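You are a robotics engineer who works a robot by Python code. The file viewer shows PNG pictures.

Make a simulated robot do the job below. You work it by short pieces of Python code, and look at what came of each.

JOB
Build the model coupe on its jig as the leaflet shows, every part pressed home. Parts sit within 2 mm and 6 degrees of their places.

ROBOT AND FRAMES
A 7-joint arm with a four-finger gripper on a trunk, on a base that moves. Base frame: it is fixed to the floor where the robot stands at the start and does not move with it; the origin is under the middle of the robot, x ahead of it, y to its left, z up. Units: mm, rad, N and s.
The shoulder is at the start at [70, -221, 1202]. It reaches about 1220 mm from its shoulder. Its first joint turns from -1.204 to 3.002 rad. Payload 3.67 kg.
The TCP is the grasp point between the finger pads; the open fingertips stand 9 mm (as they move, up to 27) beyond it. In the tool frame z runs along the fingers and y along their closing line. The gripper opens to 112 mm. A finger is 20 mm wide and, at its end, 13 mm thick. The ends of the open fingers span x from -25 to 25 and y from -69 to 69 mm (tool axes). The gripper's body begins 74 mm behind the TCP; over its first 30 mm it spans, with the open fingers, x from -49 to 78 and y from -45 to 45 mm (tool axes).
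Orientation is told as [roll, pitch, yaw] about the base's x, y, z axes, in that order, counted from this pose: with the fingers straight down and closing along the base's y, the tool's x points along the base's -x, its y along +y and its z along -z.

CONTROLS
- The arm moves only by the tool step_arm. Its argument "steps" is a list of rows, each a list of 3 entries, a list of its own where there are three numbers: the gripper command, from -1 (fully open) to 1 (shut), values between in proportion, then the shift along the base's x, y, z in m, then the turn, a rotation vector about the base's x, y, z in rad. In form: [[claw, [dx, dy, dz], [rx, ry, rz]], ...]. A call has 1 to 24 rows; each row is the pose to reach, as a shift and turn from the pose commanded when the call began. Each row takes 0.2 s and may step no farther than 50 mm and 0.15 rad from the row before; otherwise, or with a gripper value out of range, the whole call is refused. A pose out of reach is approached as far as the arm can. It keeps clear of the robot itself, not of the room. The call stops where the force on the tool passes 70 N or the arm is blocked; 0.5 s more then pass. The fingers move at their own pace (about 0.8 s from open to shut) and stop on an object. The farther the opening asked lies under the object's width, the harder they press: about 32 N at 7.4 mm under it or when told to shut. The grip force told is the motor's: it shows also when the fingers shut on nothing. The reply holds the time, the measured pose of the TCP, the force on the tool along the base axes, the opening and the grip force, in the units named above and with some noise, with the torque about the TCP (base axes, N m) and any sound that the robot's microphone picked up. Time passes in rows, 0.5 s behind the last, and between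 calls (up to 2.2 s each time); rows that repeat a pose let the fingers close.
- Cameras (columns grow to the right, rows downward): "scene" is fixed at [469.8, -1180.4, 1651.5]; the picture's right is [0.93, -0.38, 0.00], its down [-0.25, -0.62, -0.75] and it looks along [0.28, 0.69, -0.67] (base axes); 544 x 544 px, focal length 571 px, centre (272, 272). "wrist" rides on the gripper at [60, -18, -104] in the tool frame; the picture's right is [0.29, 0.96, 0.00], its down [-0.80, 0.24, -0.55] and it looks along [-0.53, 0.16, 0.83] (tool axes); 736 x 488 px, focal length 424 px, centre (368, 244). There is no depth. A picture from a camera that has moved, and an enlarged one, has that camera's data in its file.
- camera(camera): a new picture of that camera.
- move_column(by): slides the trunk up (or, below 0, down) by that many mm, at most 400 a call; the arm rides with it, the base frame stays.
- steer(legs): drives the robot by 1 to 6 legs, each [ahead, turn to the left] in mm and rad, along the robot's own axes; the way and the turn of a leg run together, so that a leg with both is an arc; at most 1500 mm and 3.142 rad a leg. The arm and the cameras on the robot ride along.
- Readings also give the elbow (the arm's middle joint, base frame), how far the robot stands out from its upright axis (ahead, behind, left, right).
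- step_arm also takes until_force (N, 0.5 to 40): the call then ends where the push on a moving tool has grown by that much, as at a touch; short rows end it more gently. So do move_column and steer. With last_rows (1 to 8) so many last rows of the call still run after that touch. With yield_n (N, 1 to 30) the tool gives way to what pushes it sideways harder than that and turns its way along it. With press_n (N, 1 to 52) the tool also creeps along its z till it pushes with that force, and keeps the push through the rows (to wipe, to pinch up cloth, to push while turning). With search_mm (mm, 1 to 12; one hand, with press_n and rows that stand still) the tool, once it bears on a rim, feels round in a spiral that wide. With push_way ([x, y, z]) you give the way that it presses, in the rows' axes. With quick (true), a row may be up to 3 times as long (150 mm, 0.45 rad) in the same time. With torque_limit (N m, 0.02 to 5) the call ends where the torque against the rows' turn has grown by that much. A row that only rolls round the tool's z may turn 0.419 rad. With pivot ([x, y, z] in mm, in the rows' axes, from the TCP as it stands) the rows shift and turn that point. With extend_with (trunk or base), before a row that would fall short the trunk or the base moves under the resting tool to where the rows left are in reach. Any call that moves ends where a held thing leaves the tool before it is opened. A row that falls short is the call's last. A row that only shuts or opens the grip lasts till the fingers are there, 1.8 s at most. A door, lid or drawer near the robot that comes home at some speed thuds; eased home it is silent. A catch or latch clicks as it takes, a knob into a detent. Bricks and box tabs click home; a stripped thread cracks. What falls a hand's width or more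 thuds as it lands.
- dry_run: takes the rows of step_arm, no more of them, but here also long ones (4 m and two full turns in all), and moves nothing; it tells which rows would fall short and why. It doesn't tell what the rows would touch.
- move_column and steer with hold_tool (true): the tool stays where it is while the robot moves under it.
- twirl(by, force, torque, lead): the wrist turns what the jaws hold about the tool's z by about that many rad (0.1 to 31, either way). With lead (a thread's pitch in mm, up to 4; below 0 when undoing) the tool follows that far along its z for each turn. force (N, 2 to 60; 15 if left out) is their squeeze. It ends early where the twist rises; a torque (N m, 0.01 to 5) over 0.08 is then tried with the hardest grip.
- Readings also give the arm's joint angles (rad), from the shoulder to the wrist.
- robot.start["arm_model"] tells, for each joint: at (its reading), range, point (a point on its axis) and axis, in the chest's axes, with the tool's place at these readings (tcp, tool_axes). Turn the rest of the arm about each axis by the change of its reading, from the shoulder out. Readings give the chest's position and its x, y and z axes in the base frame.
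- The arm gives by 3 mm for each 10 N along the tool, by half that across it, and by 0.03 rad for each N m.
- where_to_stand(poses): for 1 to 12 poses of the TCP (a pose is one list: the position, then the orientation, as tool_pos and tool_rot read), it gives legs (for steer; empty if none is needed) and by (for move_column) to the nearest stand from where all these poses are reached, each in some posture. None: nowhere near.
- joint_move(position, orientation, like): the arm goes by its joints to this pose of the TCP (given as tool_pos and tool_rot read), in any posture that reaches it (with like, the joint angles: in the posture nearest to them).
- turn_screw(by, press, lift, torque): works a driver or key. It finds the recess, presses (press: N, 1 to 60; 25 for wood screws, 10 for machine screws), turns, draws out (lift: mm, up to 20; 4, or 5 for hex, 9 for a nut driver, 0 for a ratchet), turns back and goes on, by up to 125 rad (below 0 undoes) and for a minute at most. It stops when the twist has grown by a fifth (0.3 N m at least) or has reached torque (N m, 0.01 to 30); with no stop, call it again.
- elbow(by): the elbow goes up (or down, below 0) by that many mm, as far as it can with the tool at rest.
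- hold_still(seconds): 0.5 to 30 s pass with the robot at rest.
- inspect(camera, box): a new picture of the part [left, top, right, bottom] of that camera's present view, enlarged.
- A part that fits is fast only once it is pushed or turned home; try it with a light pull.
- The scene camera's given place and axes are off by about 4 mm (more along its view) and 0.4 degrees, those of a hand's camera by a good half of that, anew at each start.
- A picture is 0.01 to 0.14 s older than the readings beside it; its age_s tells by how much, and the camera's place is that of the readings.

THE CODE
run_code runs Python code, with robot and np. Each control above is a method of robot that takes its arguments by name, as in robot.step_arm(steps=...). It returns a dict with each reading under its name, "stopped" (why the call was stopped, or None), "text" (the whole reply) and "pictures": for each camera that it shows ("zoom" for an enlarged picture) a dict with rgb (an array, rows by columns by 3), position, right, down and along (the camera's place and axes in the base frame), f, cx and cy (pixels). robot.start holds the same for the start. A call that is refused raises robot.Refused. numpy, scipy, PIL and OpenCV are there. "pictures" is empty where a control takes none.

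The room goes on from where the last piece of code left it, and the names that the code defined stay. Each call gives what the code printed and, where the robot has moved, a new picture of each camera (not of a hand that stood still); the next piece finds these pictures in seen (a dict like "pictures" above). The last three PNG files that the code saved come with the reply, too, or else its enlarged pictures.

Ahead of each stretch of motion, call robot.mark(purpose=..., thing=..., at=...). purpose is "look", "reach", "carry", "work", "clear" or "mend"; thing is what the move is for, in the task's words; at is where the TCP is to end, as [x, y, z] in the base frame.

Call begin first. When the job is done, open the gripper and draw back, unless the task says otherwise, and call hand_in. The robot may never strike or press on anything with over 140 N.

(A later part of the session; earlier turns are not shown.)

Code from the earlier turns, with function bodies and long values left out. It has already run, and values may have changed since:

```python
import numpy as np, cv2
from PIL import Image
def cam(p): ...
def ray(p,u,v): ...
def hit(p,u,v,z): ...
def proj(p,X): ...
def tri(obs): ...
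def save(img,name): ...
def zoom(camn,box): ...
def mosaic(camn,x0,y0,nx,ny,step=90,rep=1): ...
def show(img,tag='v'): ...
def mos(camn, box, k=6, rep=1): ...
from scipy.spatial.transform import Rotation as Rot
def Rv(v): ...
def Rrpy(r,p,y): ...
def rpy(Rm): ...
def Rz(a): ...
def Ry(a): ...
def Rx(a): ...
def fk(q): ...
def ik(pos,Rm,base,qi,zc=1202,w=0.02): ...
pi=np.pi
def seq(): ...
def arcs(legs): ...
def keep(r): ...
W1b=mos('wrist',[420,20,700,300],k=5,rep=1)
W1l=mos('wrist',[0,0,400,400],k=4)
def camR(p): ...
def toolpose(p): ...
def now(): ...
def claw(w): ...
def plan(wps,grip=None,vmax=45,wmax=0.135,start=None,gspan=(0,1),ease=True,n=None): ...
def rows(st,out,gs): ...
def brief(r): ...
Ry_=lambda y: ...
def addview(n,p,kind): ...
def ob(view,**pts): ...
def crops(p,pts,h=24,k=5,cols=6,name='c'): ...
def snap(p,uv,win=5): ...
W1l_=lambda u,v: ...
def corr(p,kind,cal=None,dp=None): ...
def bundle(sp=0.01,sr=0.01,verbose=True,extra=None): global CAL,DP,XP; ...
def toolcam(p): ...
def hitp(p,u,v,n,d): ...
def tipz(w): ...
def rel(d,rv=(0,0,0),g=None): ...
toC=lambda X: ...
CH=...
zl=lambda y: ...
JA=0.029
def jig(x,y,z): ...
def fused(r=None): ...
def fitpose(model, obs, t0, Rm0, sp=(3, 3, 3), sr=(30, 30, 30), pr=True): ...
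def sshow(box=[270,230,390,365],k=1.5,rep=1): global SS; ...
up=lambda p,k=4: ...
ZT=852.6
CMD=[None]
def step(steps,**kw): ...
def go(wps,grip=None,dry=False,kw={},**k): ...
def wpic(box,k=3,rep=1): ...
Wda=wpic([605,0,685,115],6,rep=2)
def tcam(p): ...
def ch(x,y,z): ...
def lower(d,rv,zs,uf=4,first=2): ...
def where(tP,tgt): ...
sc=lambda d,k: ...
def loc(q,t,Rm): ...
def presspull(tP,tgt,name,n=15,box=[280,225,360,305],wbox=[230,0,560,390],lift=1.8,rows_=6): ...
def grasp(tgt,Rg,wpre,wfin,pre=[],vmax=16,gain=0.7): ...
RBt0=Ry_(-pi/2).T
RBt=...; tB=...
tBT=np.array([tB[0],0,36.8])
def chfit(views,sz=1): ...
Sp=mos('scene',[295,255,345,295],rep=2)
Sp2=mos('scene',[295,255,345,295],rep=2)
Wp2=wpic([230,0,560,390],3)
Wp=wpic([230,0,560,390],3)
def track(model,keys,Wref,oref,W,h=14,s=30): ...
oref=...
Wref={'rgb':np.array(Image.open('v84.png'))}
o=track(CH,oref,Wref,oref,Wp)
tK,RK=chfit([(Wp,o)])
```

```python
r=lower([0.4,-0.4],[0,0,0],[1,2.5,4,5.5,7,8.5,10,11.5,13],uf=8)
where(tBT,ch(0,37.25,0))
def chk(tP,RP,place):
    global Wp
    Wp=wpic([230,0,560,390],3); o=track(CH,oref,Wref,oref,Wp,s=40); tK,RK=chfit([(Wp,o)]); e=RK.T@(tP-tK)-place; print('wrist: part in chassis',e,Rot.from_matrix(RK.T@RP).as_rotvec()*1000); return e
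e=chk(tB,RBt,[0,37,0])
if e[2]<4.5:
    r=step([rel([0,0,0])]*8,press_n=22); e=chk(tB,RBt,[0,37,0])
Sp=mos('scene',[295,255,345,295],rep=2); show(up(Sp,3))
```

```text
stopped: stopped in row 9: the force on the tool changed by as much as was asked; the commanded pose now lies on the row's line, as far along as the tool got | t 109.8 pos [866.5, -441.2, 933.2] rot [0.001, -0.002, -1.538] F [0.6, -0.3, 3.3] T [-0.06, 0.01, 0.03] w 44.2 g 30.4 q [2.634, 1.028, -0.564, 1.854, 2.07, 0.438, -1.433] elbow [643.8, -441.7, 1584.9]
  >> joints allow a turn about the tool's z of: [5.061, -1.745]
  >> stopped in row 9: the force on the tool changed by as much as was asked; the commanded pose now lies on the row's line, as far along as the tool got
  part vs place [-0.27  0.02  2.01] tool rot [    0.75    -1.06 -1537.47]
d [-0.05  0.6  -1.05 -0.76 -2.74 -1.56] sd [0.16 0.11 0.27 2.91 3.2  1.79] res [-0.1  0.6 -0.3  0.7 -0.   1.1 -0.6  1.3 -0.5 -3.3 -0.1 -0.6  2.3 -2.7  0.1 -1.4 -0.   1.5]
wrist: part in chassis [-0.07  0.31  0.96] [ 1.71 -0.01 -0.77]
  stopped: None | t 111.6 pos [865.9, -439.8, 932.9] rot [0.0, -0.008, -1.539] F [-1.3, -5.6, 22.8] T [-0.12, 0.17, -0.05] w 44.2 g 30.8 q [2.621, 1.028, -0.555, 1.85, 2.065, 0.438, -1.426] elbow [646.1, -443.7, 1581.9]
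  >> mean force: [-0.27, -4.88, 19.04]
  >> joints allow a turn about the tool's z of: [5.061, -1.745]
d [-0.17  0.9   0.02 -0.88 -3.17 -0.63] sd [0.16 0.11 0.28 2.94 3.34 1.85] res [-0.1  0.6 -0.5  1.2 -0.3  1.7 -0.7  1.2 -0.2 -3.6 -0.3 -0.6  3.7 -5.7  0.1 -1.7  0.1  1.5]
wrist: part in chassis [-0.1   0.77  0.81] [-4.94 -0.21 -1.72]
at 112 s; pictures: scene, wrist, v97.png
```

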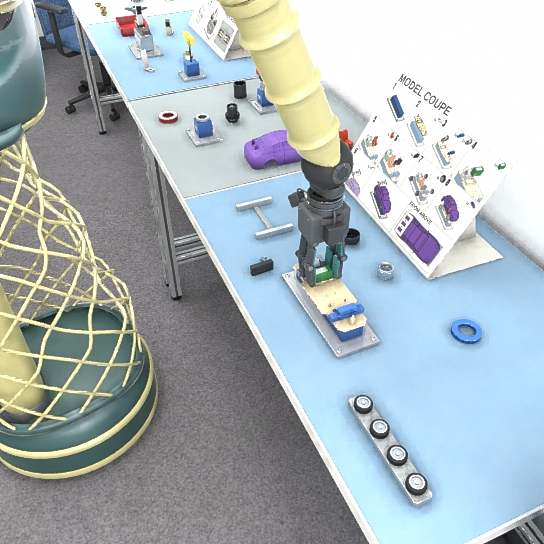

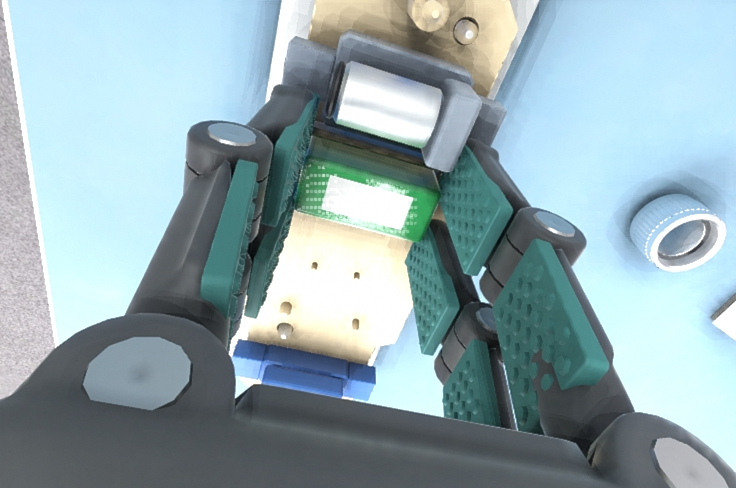

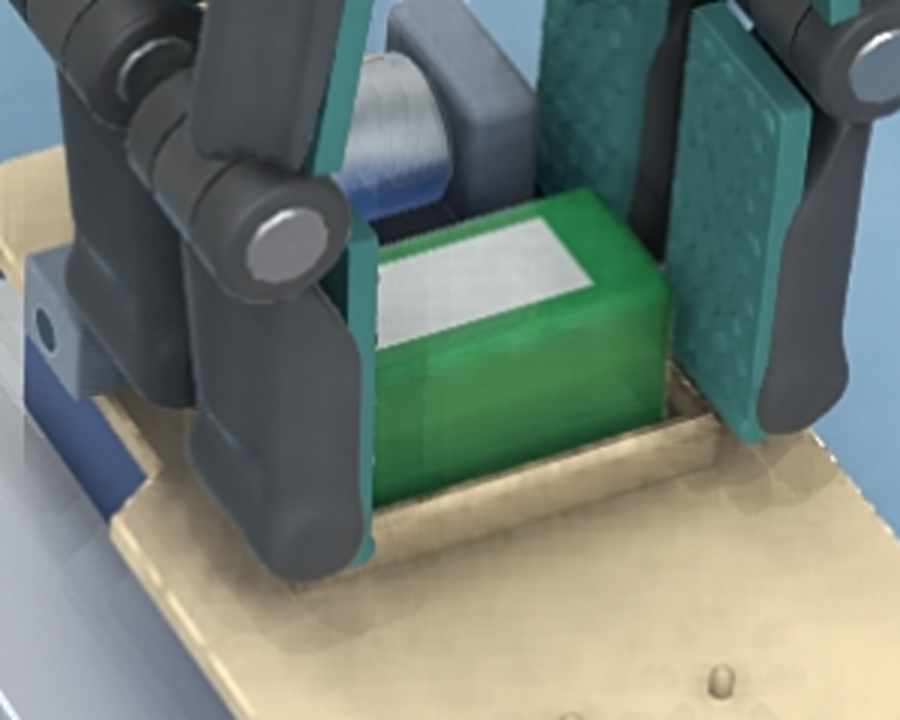

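```python
robot.mark(purpose='clear',thing='battery',at=[867,-435,995])
r=step([rel([0,-0.3,6]),rel([0,-0.5,10.5]),rel([0,-0.5,10.5],g=claw(45)),rel([0,-0.5,11],g=claw(53)),rel([0,-0.5,18],g=claw(55)),rel([0,0,40],g=claw(57)),rel([3,8,70],g=claw(60))])
Wch=wpic([230,0,560,390],3); show(Wch['rgb'])
Sse=mos('scene',[328,122,360,155],rep=4); show(up(Sse,5))
show(cv2.resize(W1b['rgb'][1090:1370,30:310],None,fx=3.5,fy=3.5,interpolation=cv2.INTER_CUBIC))
```

```text
stopped: None | t 114.5 pos [870.1, -436.5, 991.3] rot [-0.001, 0.005, -1.54] F [0.6, -0.5, 0.1] T [-0.02, 0.0, 0.01] w 59.8 g 0.1 q [2.777, 0.965, -0.628, 1.904, 2.138, 0.508, -1.477] elbow [617.9, -431.1, 1625.9]
  >> joints allow a turn about the tool's z of: [5.061, -1.571]
at 114 s; pictures: scene, wrist, v98.png, v99.png, v100.png
```

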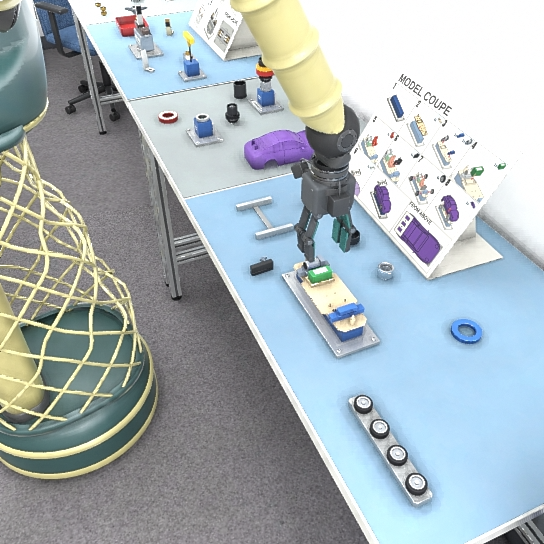

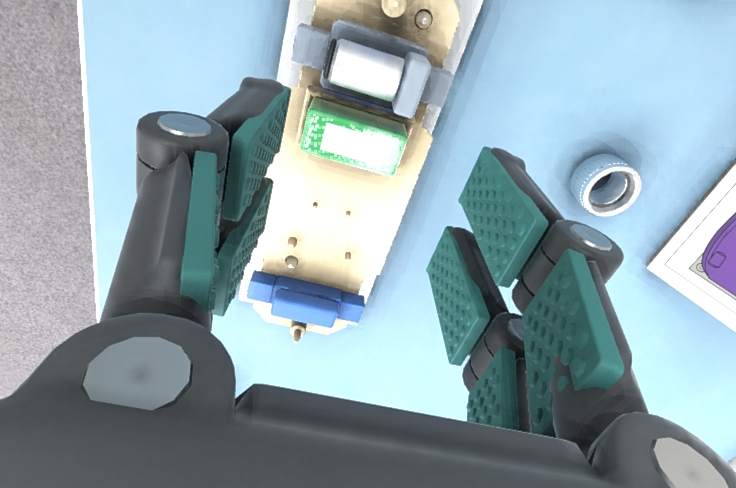

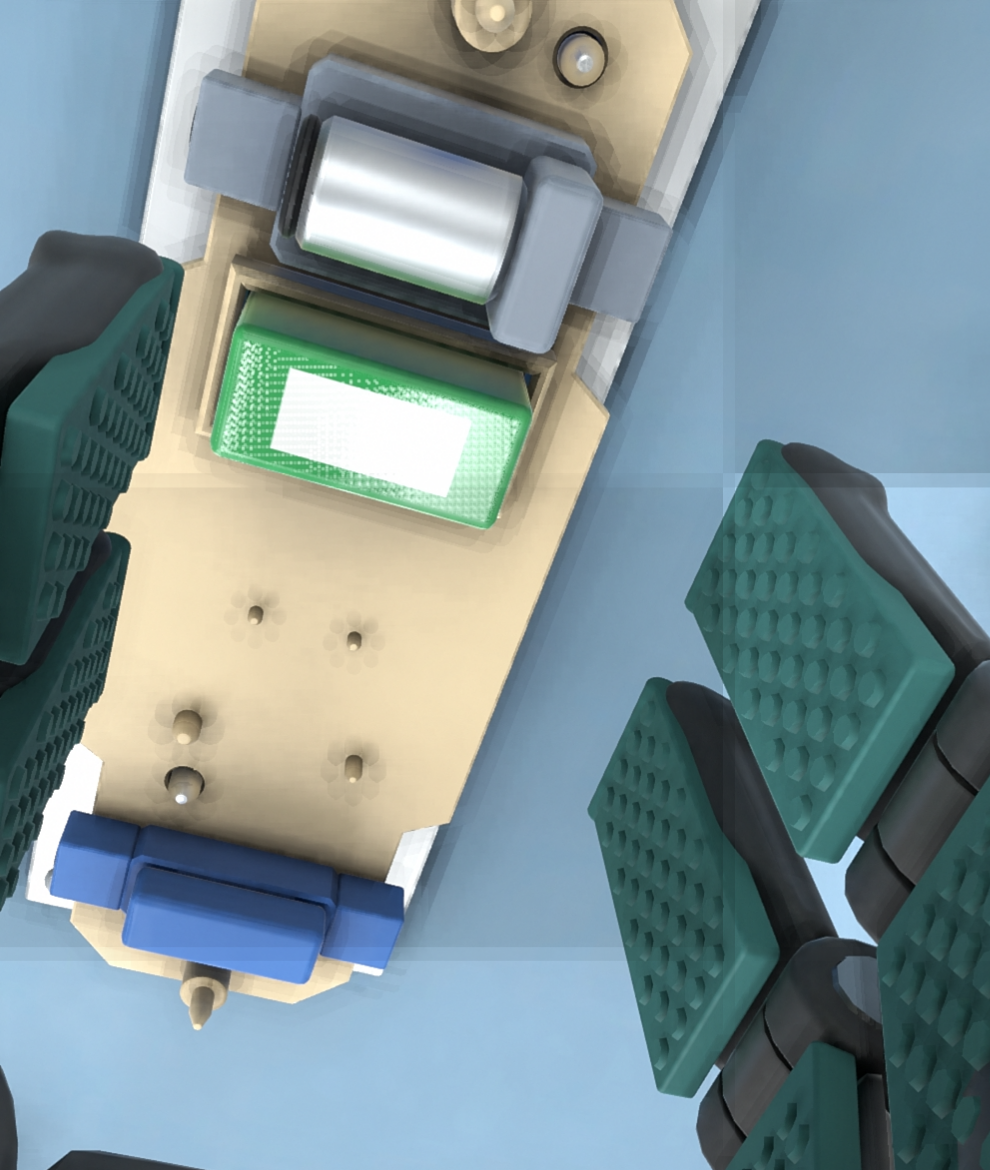

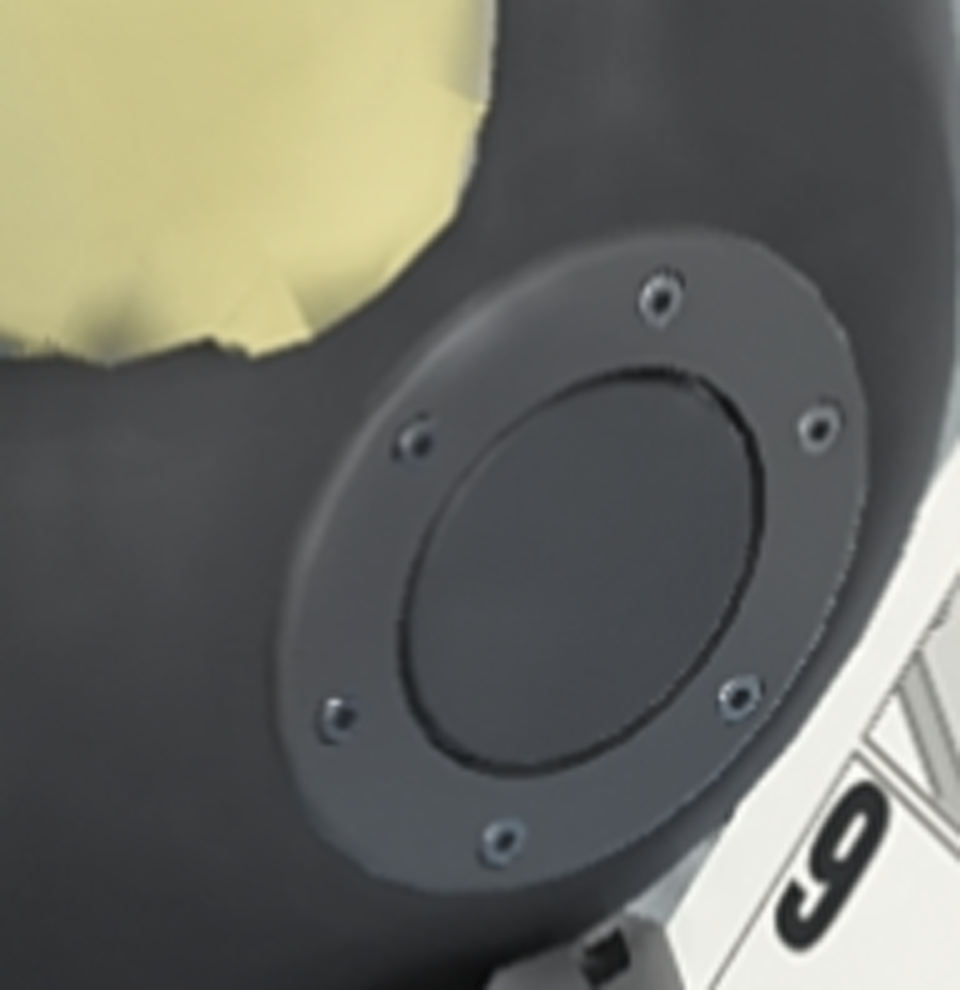

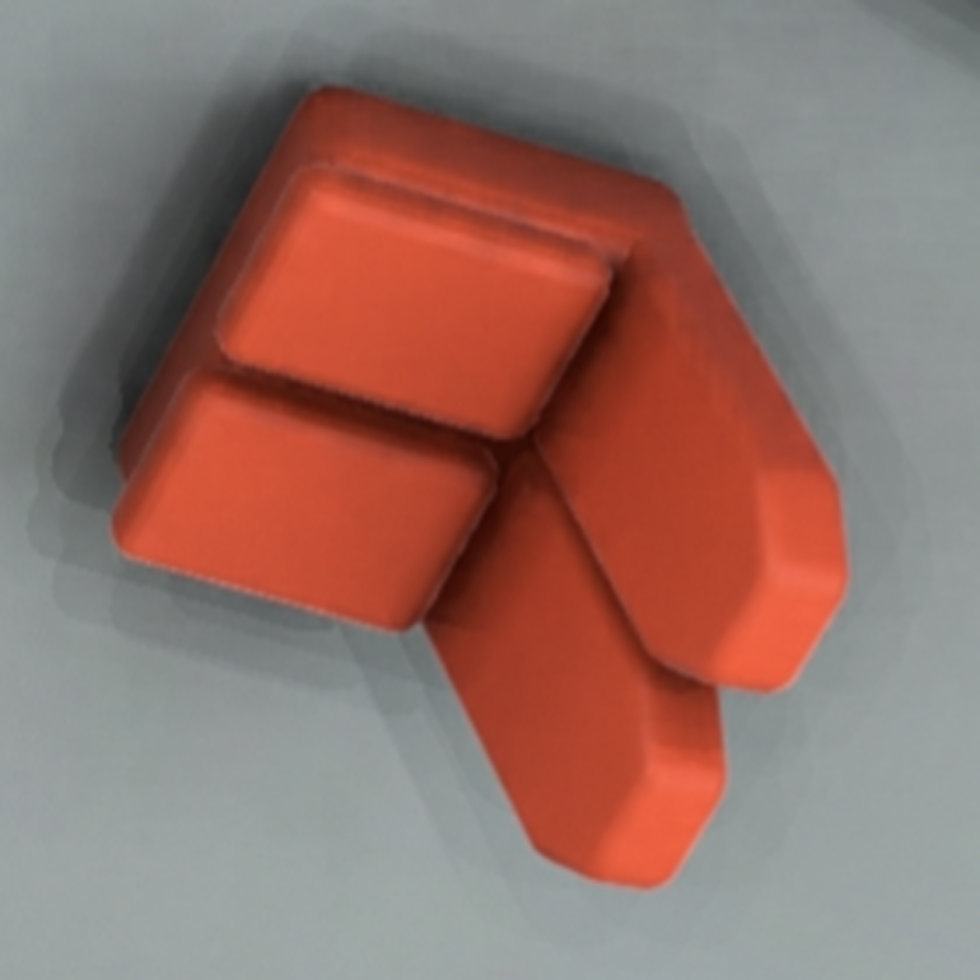

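```python
q=corr(W1b,'w'); f_=lambda u,v:(30+u/3.5,1090+v/3.5)
s1=hit(q,*f_(318,76),ZT); s2=hit(q,*f_(682,186),ZT); s3=hit(q,*f_(113,462),ZT); print(s1,s2,s3,np.arctan2(*(s2-s1)[1::-1])-pi/2,np.arctan2(*(s3-s1)[1::-1]),np.linalg.norm(s2-s1),np.linalg.norm(s3-s1))
# leaflet plane from fitted points
lf=np.array([XP[k] for k in ('lf1','lf2','lf3')]); ev=(lf[2]-lf[0])/np.linalg.norm(lf[2]-lf[0]); eu=np.array([0,-1.,0]); eu-=ev*(eu@ev); eu/=np.linalg.norm(eu)
def rect(q,u0,u1,v0,v1,s=12):
    uu,vv=np.meshgrid(np.arange(u0,u1,1/s),np.arange(v1,v0,-1/s)); X=lf[0]+uu[...,None]*eu+vv[...,None]*ev; uv=proj(q,X).astype(np.float32)-.5
    return cv2.remap(q['rgb'],uv[...,0],uv[...,1],cv2.INTER_CUBIC)
ql=corr(W1l,'w',dp=DP[1])
P5=rect(ql,0,103,84,150,s=14); P6=rect(ql,100,203,84,150,s=14); show(P5); show(P6)
```

```text
[1179.41   60.5   852.6 ] [1174.41   88.34  852.6 ] [1214.26   66.9   852.6 ] 0.1774829822531543 0.18150154119311349 28.283186181709016 35.43903518160474
at 114 s; pictures: v101.png, v102.png
```

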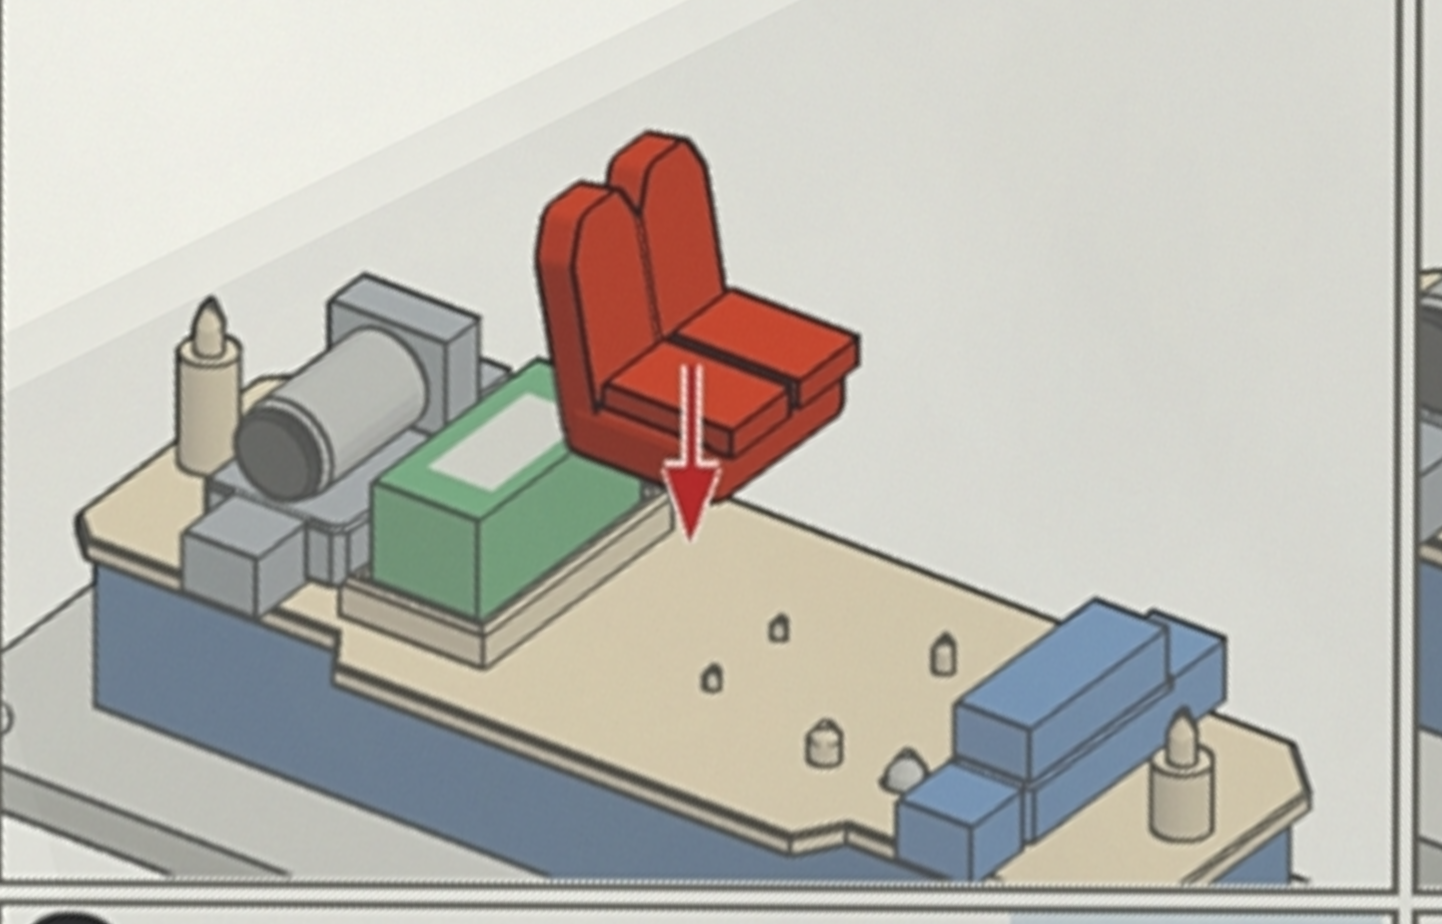

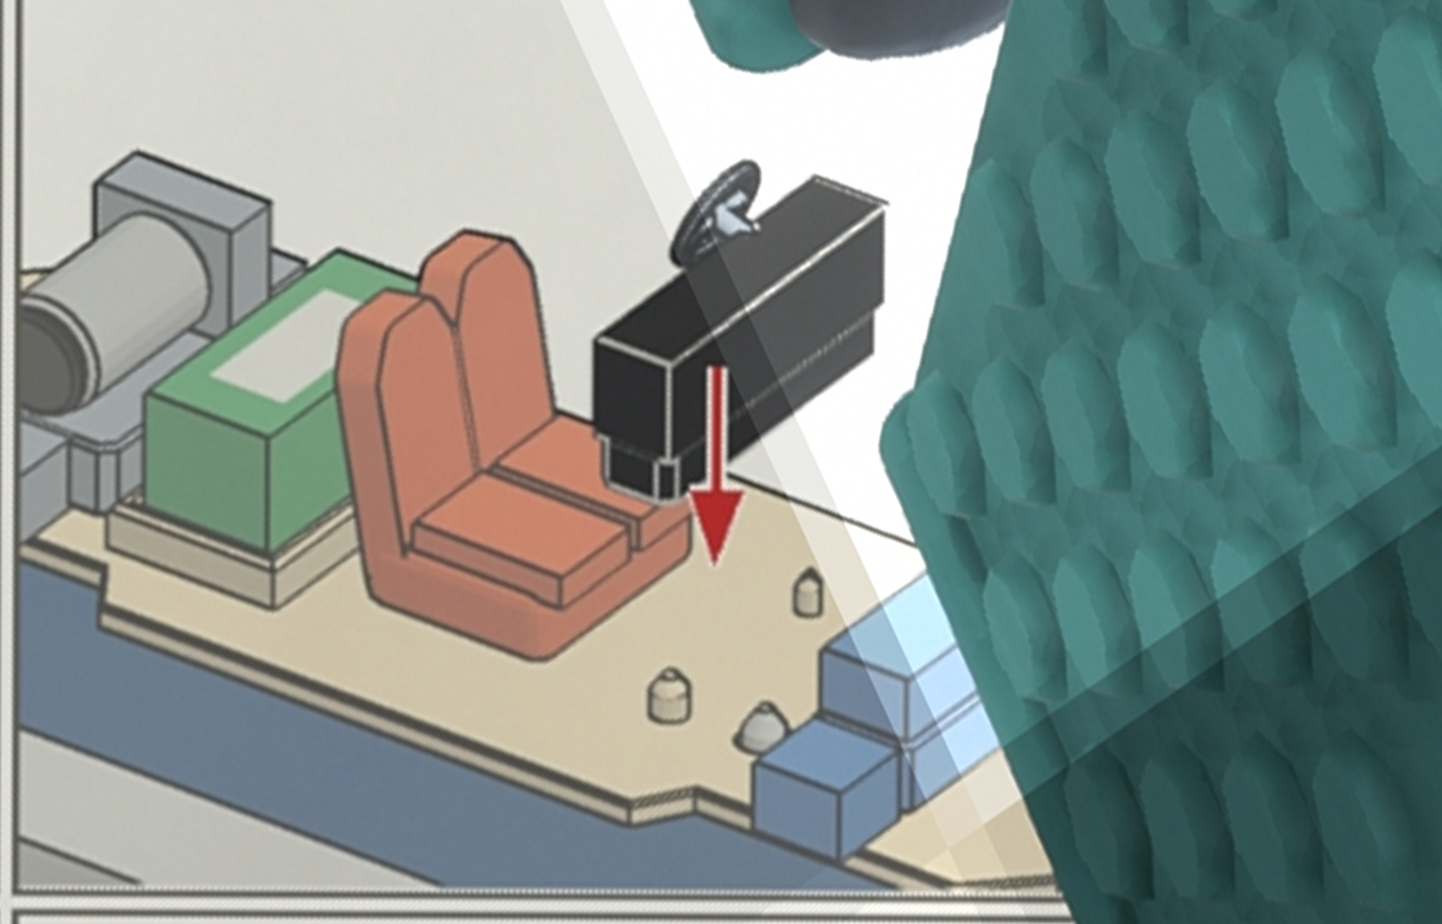

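```python
def affine(pairs):
    X=np.array([list(a)+[1] for a,b in pairs],float); U=np.array([b for a,b in pairs],float); A=np.linalg.lstsq(X,U,rcond=None)[0]; print('res',np.abs(X@A-U).max(0)); return A
def aff_at(A,uv,ax,val):
    o=[i for i in range(3) if i!=ax]; s=np.linalg.solve(A[o].T,np.array(uv)-A[3]-A[ax]*val); X=np.zeros(3); X[o]=s; X[ax]=val; return X.round(1)
A6=affine([((-37.75,43.05,0),(101,606)),((-37.75,-43.05,0),(631,800)),((-29.8,-48,0),(694,788)),((-29.8,48,0),(105,566)),((-25.3,23.7,0),(274,607)),((-25.3,23.7,6.4),(274,567)),((-25.3,50.8,0),(108,546)),((-16,-34.3,5.9),(670,673)),((16,-34.3,5.9),(809,570)),((-22,27,23.3),(269,435)),((-22,47,23.3),(147,394)),((22,47,23.3),(337,249)),((-33.6,-74.5,10.8),(840,791)),((-33.6,-60.7,10.8),(754,762)),((-33.6,-74.5,0),(840,858))])
print(A6)
print('seat base',aff_at(A6,(542,663),2,0),aff_at(A6,(371,597),2,0),aff_at(A6,(693,554),2,0))
for x in (-16.5,-17,-17.5): print(x,[aff_at(A6,uv,0,x).tolist() for uv in ((561,574),(414,522),(561,606),(378,375),(337,365))])
print('dash, if x=-24:',[aff_at(A6,uv,0,-24).tolist() for uv in ((669,363),(597,339),(669,460))],'far',aff_at(A6,(885,203),0,24))
print('pins', np.array([[-9,-8.1,0,1],[9,-8.1,0,1]])@A6)
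show(up(Wda,2.5)); Sda=mos('scene',[245,250,280,282],rep=4); show(up(Sda,5))
```

```text
res [1.88 3.3 ]
[[  4.34  -3.24]
 [ -6.13  -2.3 ]
 [  0.03  -6.5 ]
 [529.07 580.4 ]]
seat base [-16.  -13.4   0. ] [-15.6  14.8   0. ] [ 18. -14.   0.]
-16.5 [[-16.5, -16.8, 15.2], [-16.5, 7.2, 14.7], [-16.5, -16.8, 10.3], [-16.5, 13.1, 35.2], [-16.5, 19.8, 34.4]]
-17 [[-17.0, -17.2, 15.5], [-17.0, 6.8, 15.1], [-17.0, -17.2, 10.6], [-17.0, 12.8, 35.6], [-17.0, 19.5, 34.7]]
-17.5 [[-17.5, -17.5, 15.9], [-17.5, 6.5, 15.4], [-17.5, -17.5, 11.0], [-17.5, 12.4, 36.0], [-17.5, 19.1, 35.1]]
dash, if x=-24: [[-24.0, -39.6, 59.4], [-24.0, -27.8, 59.0], [-24.0, -39.6, 44.5]] far [ 24.  -40.8  60.5]
pins [[539.66 628.22]
 [617.76 569.82]]
at 114 s; pictures: v103.png, v104.png
```

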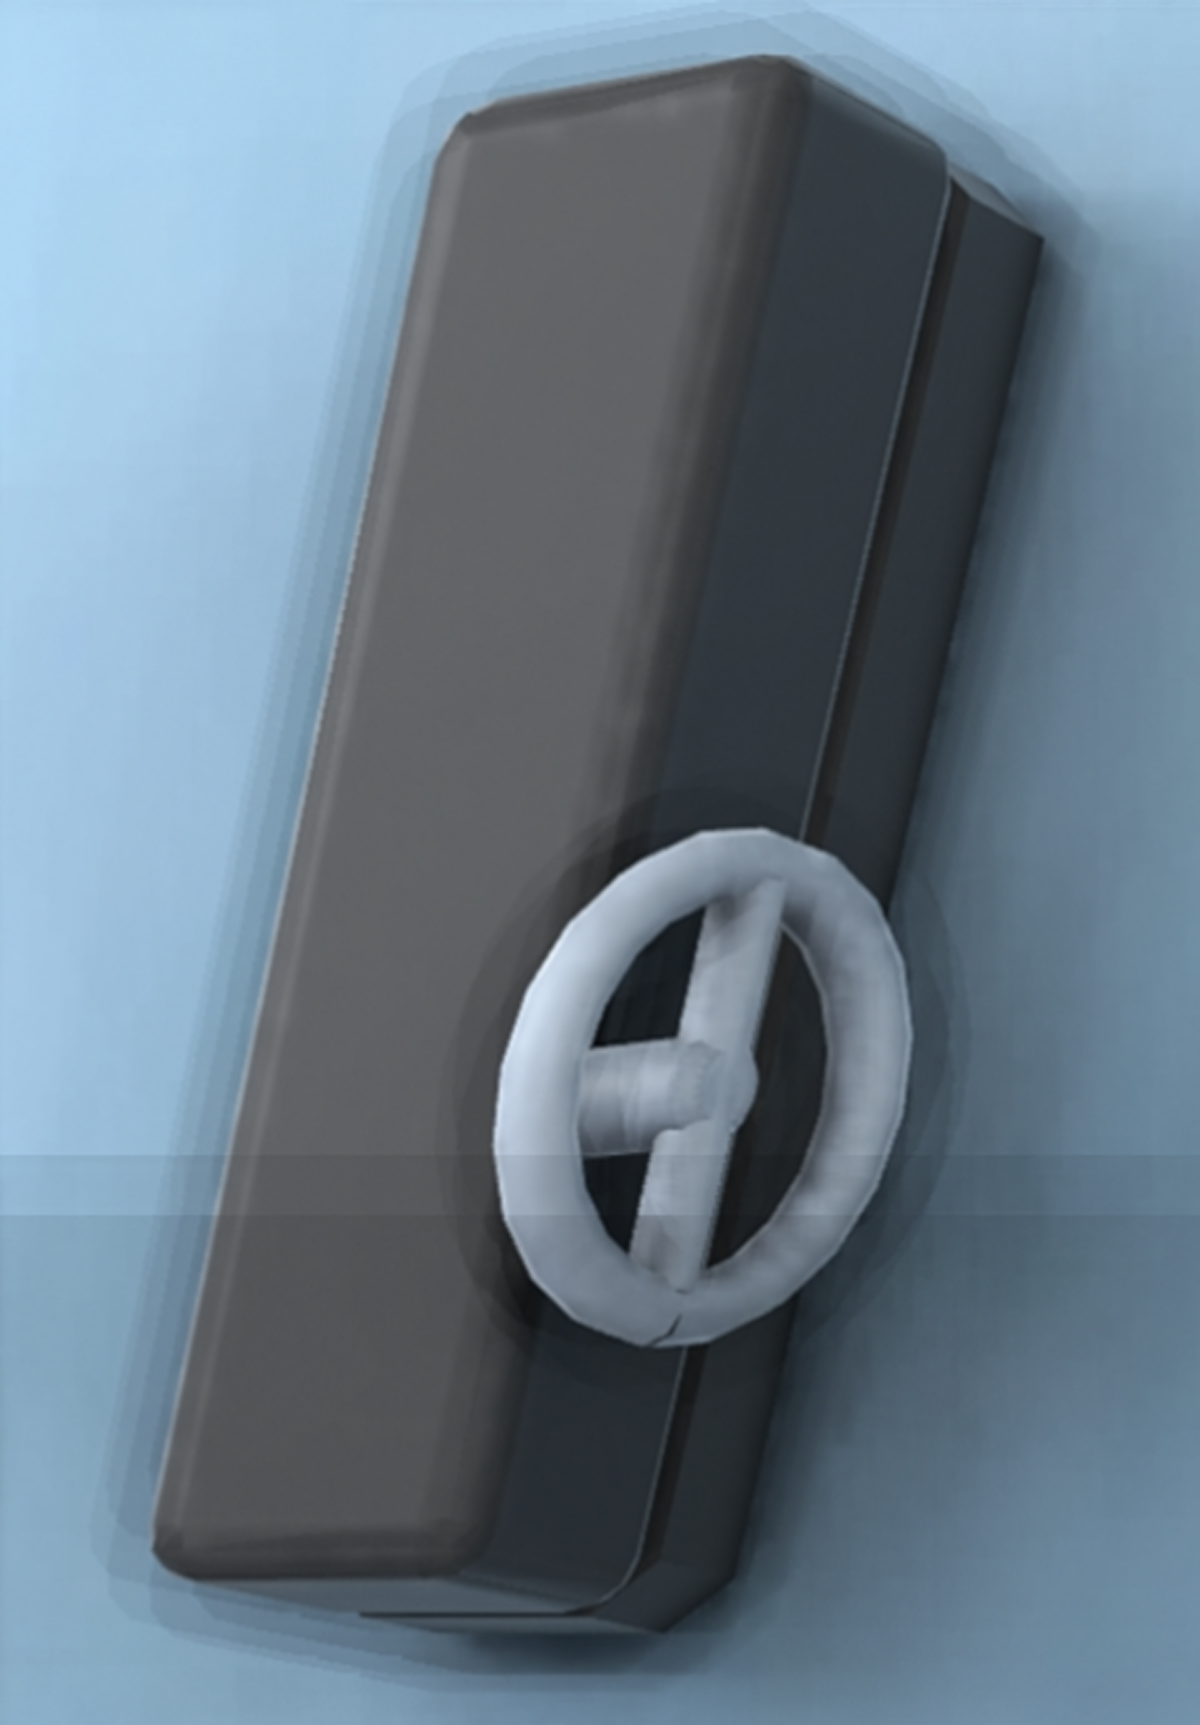

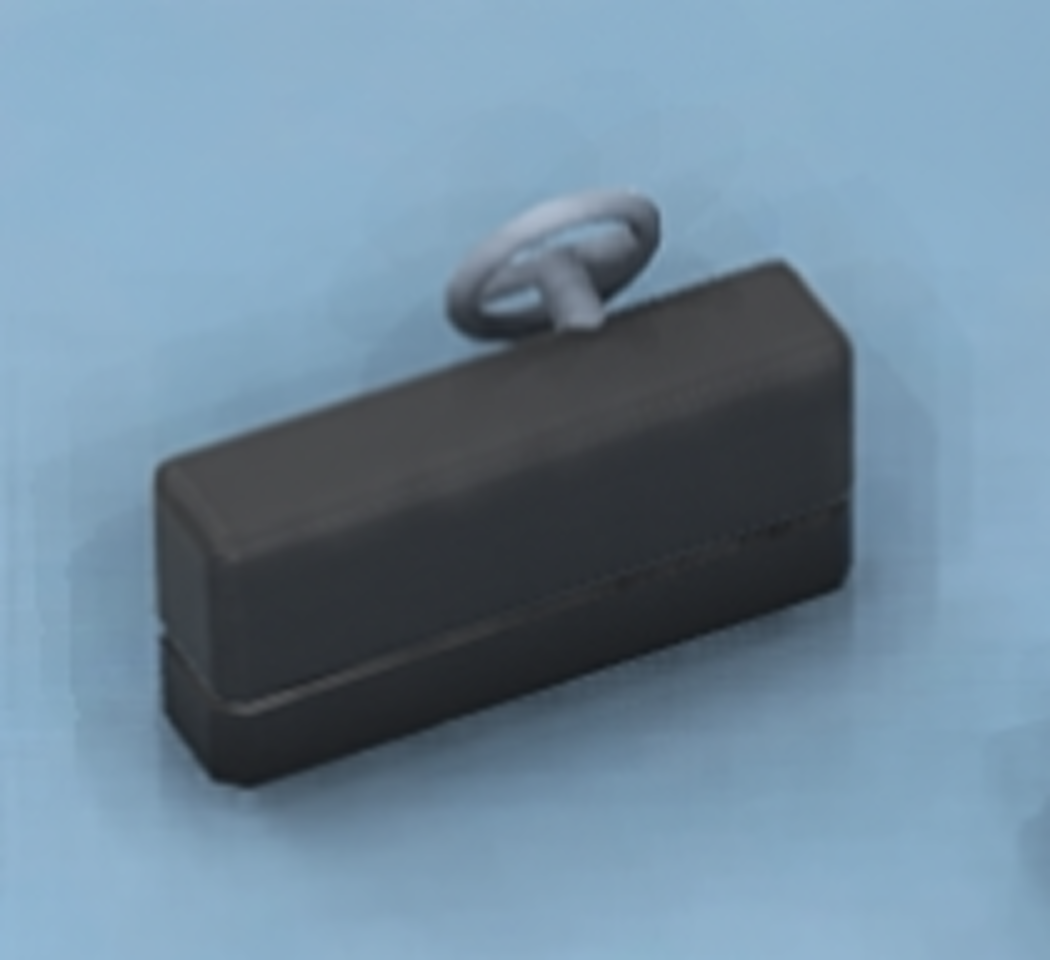

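```python
ys=0.18-pi/2
wp=[([985,-160,1030],Ry_(-1.5)),([1140,55,1010],Ry_(ys)),([1195,73.7,945],Ry_(ys))]
r=go(wp+[([1195,73.7,880],Ry_(ys))],dry=True)
if 'every row' in r['text']:
    robot.mark(purpose='reach',thing='seats',at=[1195,74,880])
    r=go(wp,grip=claw(54))
    Wb=wpic([270,20,500,250],5); show(Wb['rgb']); Sse=mos('scene',[328,122,360,155],rep=4); show(up(Sse,5))
```

```text
19 rows: every row is in reach
  stopped: None | t 119.3 pos [1193.9, 76.3, 950.3] rot [0.002, -0.006, -1.39] F [0.3, -0.3, 0.3] T [0.01, -0.02, -0.01] w 54.7 g 0.0 q [1.911, 0.361, 0.37, 1.333, 2.396, 0.738, -1.147] elbow [893.1, -95.3, 1508.8]
  >> joints allow a turn about the tool's z of: [4.363, -2.094]
  true [1193.99   76.72  949.83] [    2.4    -6.4 -1389.4] mrad; err [-1.01  3.02  4.83] [-5.83 -3.48  1.42]
at 119 s; pictures: scene, wrist, v105.png, v106.png
```

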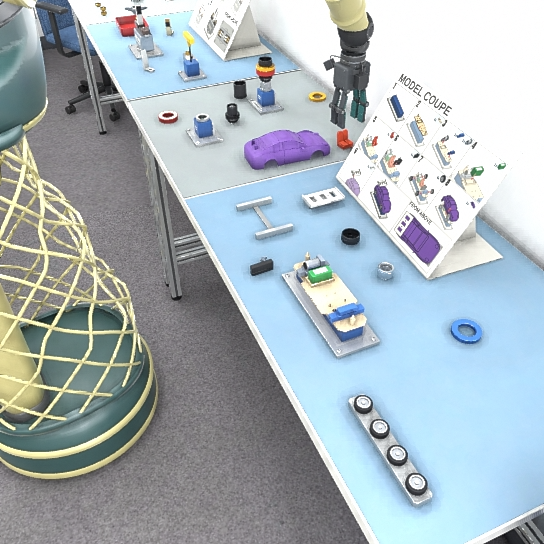

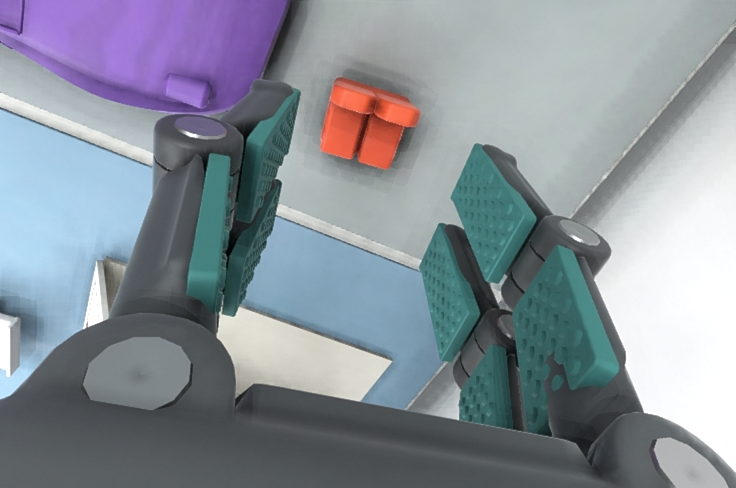

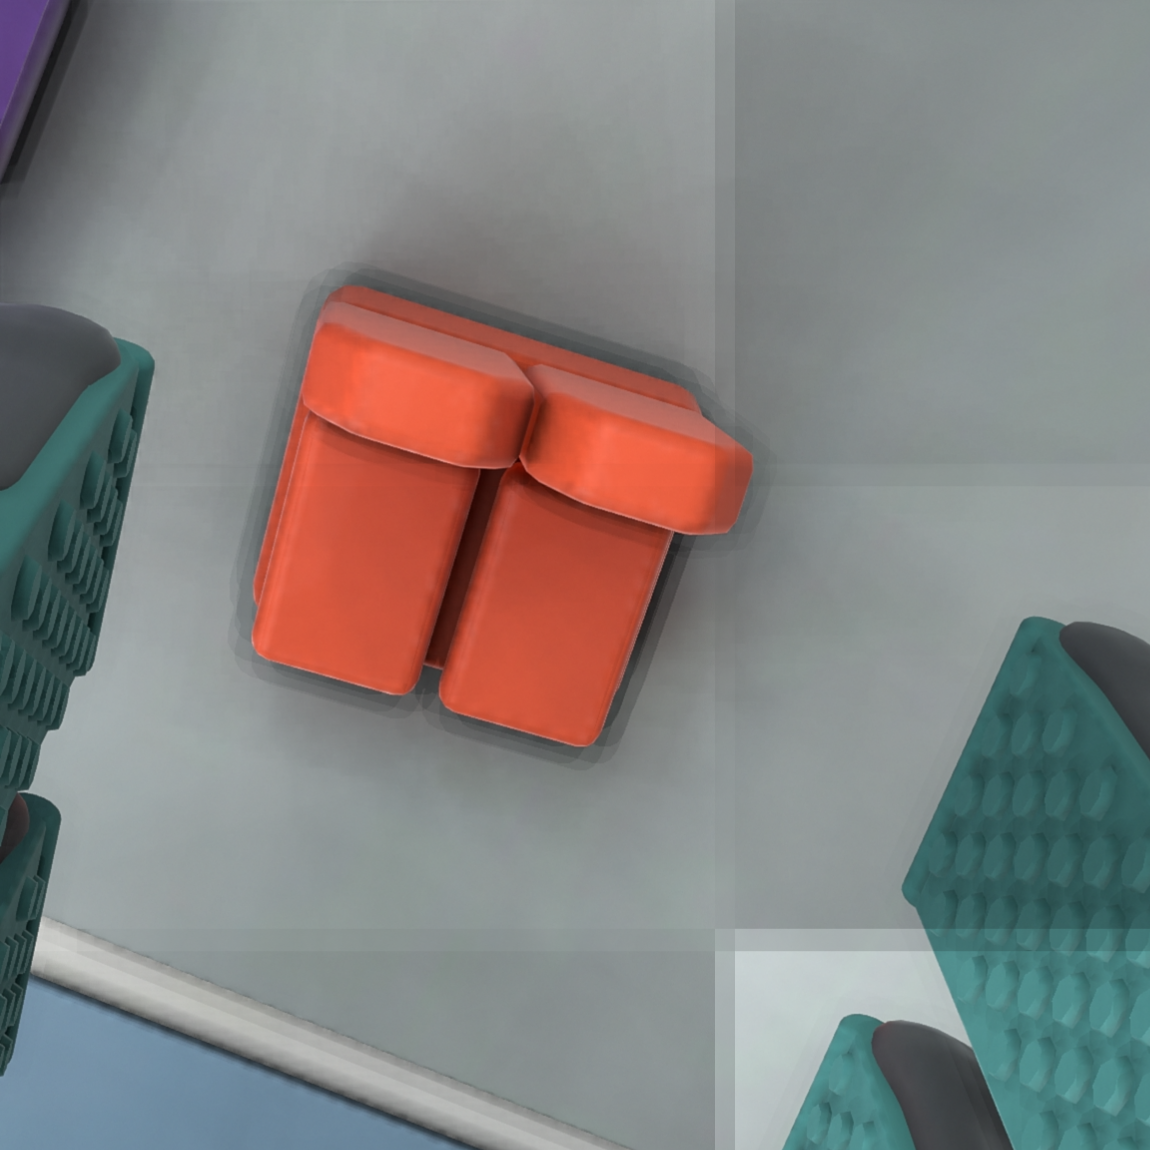

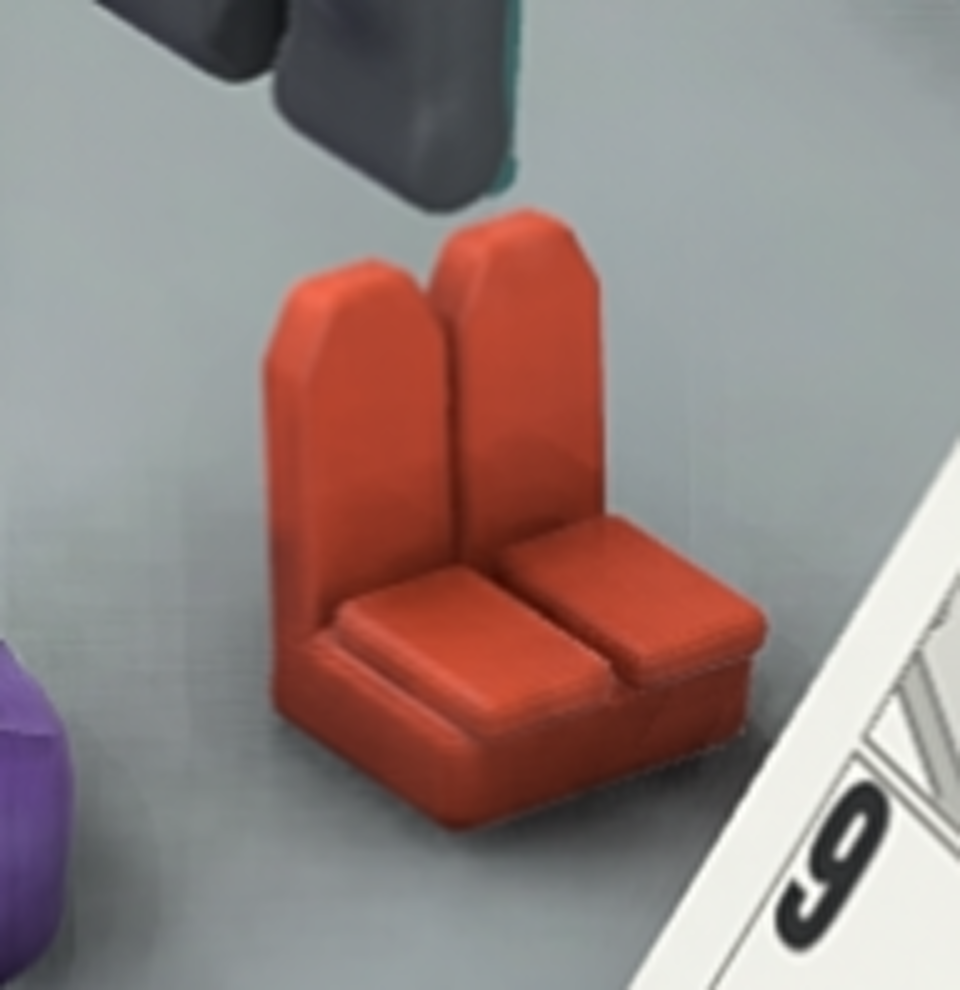

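```python
qb=corr(Wb,'w')
a=hit(qb,262,657,ZT+14.6); b=hit(qb,583,746,ZT+14.6); a2=hit(qb,356,286,ZT+1); b2=hit(qb,678,382,ZT+1)
an=np.mean([np.arctan2(*(b-a)[1::-1]),np.arctan2(*(b2-a2)[1::-1])]); print(np.arctan2(*(b-a)[1::-1]),np.arctan2(*(b2-a2)[1::-1]))
lb=loc(qb,np.array([1194.3,77.6,ZT]),Rz(an))
print('cushion front',hit(lb,262,657,14.6),hit(lb,583,746,14.6),'rear base',hit(lb,356,286,1),hit(lb,678,382,1),'base front',hit(lb,434,667,9.3))
print('cushion sides',hit(lb,254,630,14.3),hit(lb,602,725,14.6),hit(lb,672,535,14.6),'gap',hit(lb,418,683,14.6),hit(lb,440,692,14.6),'base side',hit(lb,254,590,1.2))
print('back top',hit(lb,519,460,35),hit(lb,303,398,35),hit(lb,728,532,35),hit(lb,752,460,34.7))
print(tri([(qb,519,460),(corr(Sse,'s'),448/5,325/5)]))
```

```text
0.1839258002797903 0.19278874849147046
cushion front [-16.71 -16.54  14.6 ] [ 14.42 -16.68  14.6 ] rear base [-16.36  14.43   1.  ] [14.17 14.57  1.  ] base front [ -0.75 -15.11   9.3 ]
cushion sides [-17.99 -14.33  14.3 ] [ 15.49 -14.15  14.6 ] [15.89  4.88 14.6 ] gap [ -2.22 -14.96  14.6 ] [ -0.02 -15.24  14.6 ] base side [-18.93 -15.58   1.2 ]
back top [-1.14 13.19 35.  ] [-18.4   13.09  35.  ] [16.45 12.38 35.  ] [16.36 18.2  34.7 ]
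(array([1190.66,   90.35,  887.5 ]), [array([-0.6, -0.7]), array([ 0.1, -0. ])])
at 119 s; pictures: none, as the robot has not moved
```

```python
SE={k:np.array(v,float) for k,v in dict(cf1=[-15.56,-17.1,14.6],cf2=[15.56,-17.15,14.6],notch=[0,12.6,35],rb1=[-15.2,14,1],rb2=[15.3,14,1],bf=[0.4,-15.6,9.3]).items()}
CMD[0]=fused()
pg,Rg=grasp([1193.8,73.95,880.3],Ry_(an-pi/2),46,35,vmax=20)
Wb3=wpic([270,40,520,300],4); show(Wb3['rgb'])
```

```text
stopped: None | t 120.7 pos [1194.1, 73.6, 878.8] rot [0.003, 0.001, -1.381] F [-0.3, 0.2, 0.5] T [0.0, -0.02, 0.01] w 46.3 g 0.0 q [1.801, 0.349, 0.374, 1.264, 2.402, 0.686, -1.176] elbow [908.8, -84.3, 1453.2]
  >> joints allow a turn about the tool's z of: [4.363, -1.92]
  true [1194.04   73.92  878.89] [    2.4     1.7 -1381.5] mrad; err [ 0.24 -0.03 -1.41] [ 2.13 -2.    0.99]
  stopped: None | t 121.7 pos [1193.6, 73.8, 882.0] rot [0.003, 0.001, -1.381] F [-0.2, 0.9, 0.1] T [-0.01, -0.01, 0.01] w 36.2 g 31.0 q [1.803, 0.351, 0.374, 1.265, 2.402, 0.688, -1.178] elbow [907.8, -84.3, 1457.7]
  >> mean force: [0.09, 0.08, 0.34]
  >> joints allow a turn about the tool's z of: [4.363, -1.92]
  grasp at [1193.3    73.65  881.82] [    1.69     1.95 -1380.78]
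at 122 s; pictures: scene, wrist, v107.png
```

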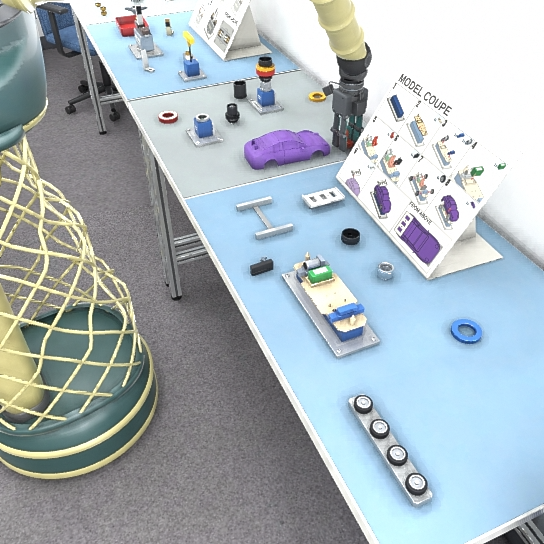

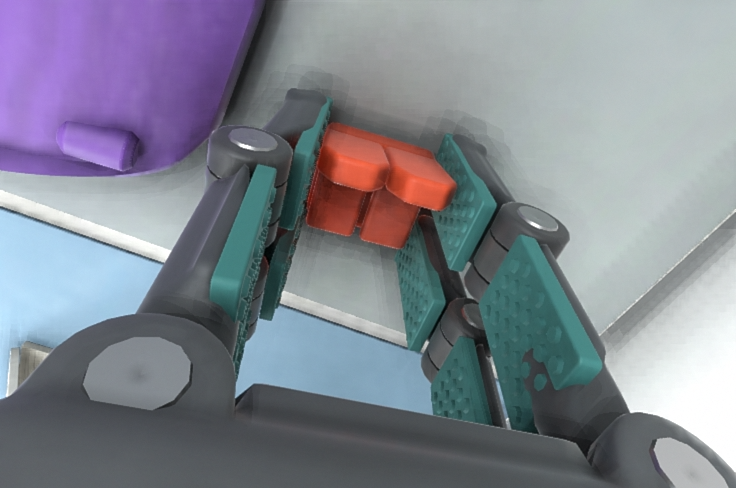

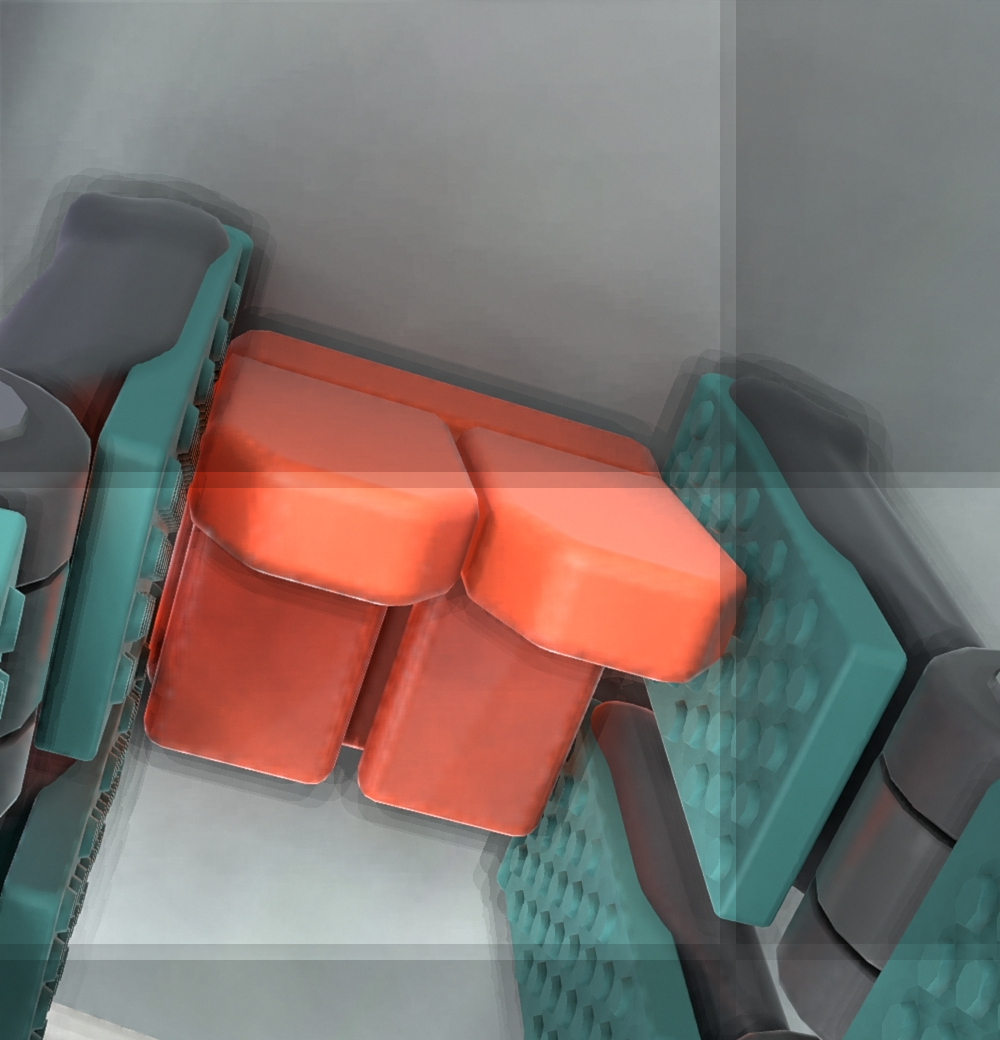

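```python
tS,RSt=fitpose(SE,[(toolcam(Wb3),dict(cf1=(158,745),cf2=(517,837),notch=(461,578),rb1=(262,330),rb2=(630,439),bf=(352,747)),3)],np.array([4,0,29.2]),RBt0,sp=(3,3,.6),sr=(3,3,10)); print(tS)
Rp=Ry_(-pi/2+JA); tSE=np.array([tS[0],0,29.2]); off=-(Rp@tSE)
wp=[([1192,73,935],Ry_(ys)),([1130,40,1010],Ry_(ys)),([950,-250,1015],Ry_(-1.52)),(ch(0,0,48)+off,Rp),(ch(0,0,8)+off,Rp)]
CMD[0]=fused()
r=go(wp,dry=True)
if 'every row' in r['text']:
    robot.mark(purpose='carry',thing='seats',at=[*map(float,ch(0,0,0)+off)])
    r=go(wp,vmax=42)
    Wp=wpic([230,0,560,390],3); show(Wp['rgb']); Sp=sshow([295,250,375,330],k=2.5,rep=2)
```

```text
d [-0.76  0.71 -0.3   0.09 -2.8  -0.77] sd [0.24 0.13 0.46 2.78 3.3  4.84] res [-0.4 -0.2  0.4 -0.5 -0.5  2.3  1.2  0.1 -0.2 -0.7 -0.1 -1. ]
[ 3.24  0.71 28.9 ]
23 rows: every row is in reach
  stopped: None | t 127.8 pos [868.0, -479.0, 932.4] rot [-0.002, -0.007, -1.536] F [0.0, 0.1, -0.1] T [0.03, 0.0, 0.02] w 36.2 g 30.8 q [2.651, 1.019, -0.604, 1.822, 2.136, 0.445, -1.522] elbow [639.0, -442.7, 1587.4]
  >> joints allow a turn about the tool's z of: [5.061, -1.571]
  true [ 867.4  -478.76  932.49] [   -3.4    -5.8 -1535.9] mrad; err [0.14 2.97 0.69] [-5.9   3.25  5.88]
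at 128 s; pictures: scene, wrist, v108.png, v109.png
```

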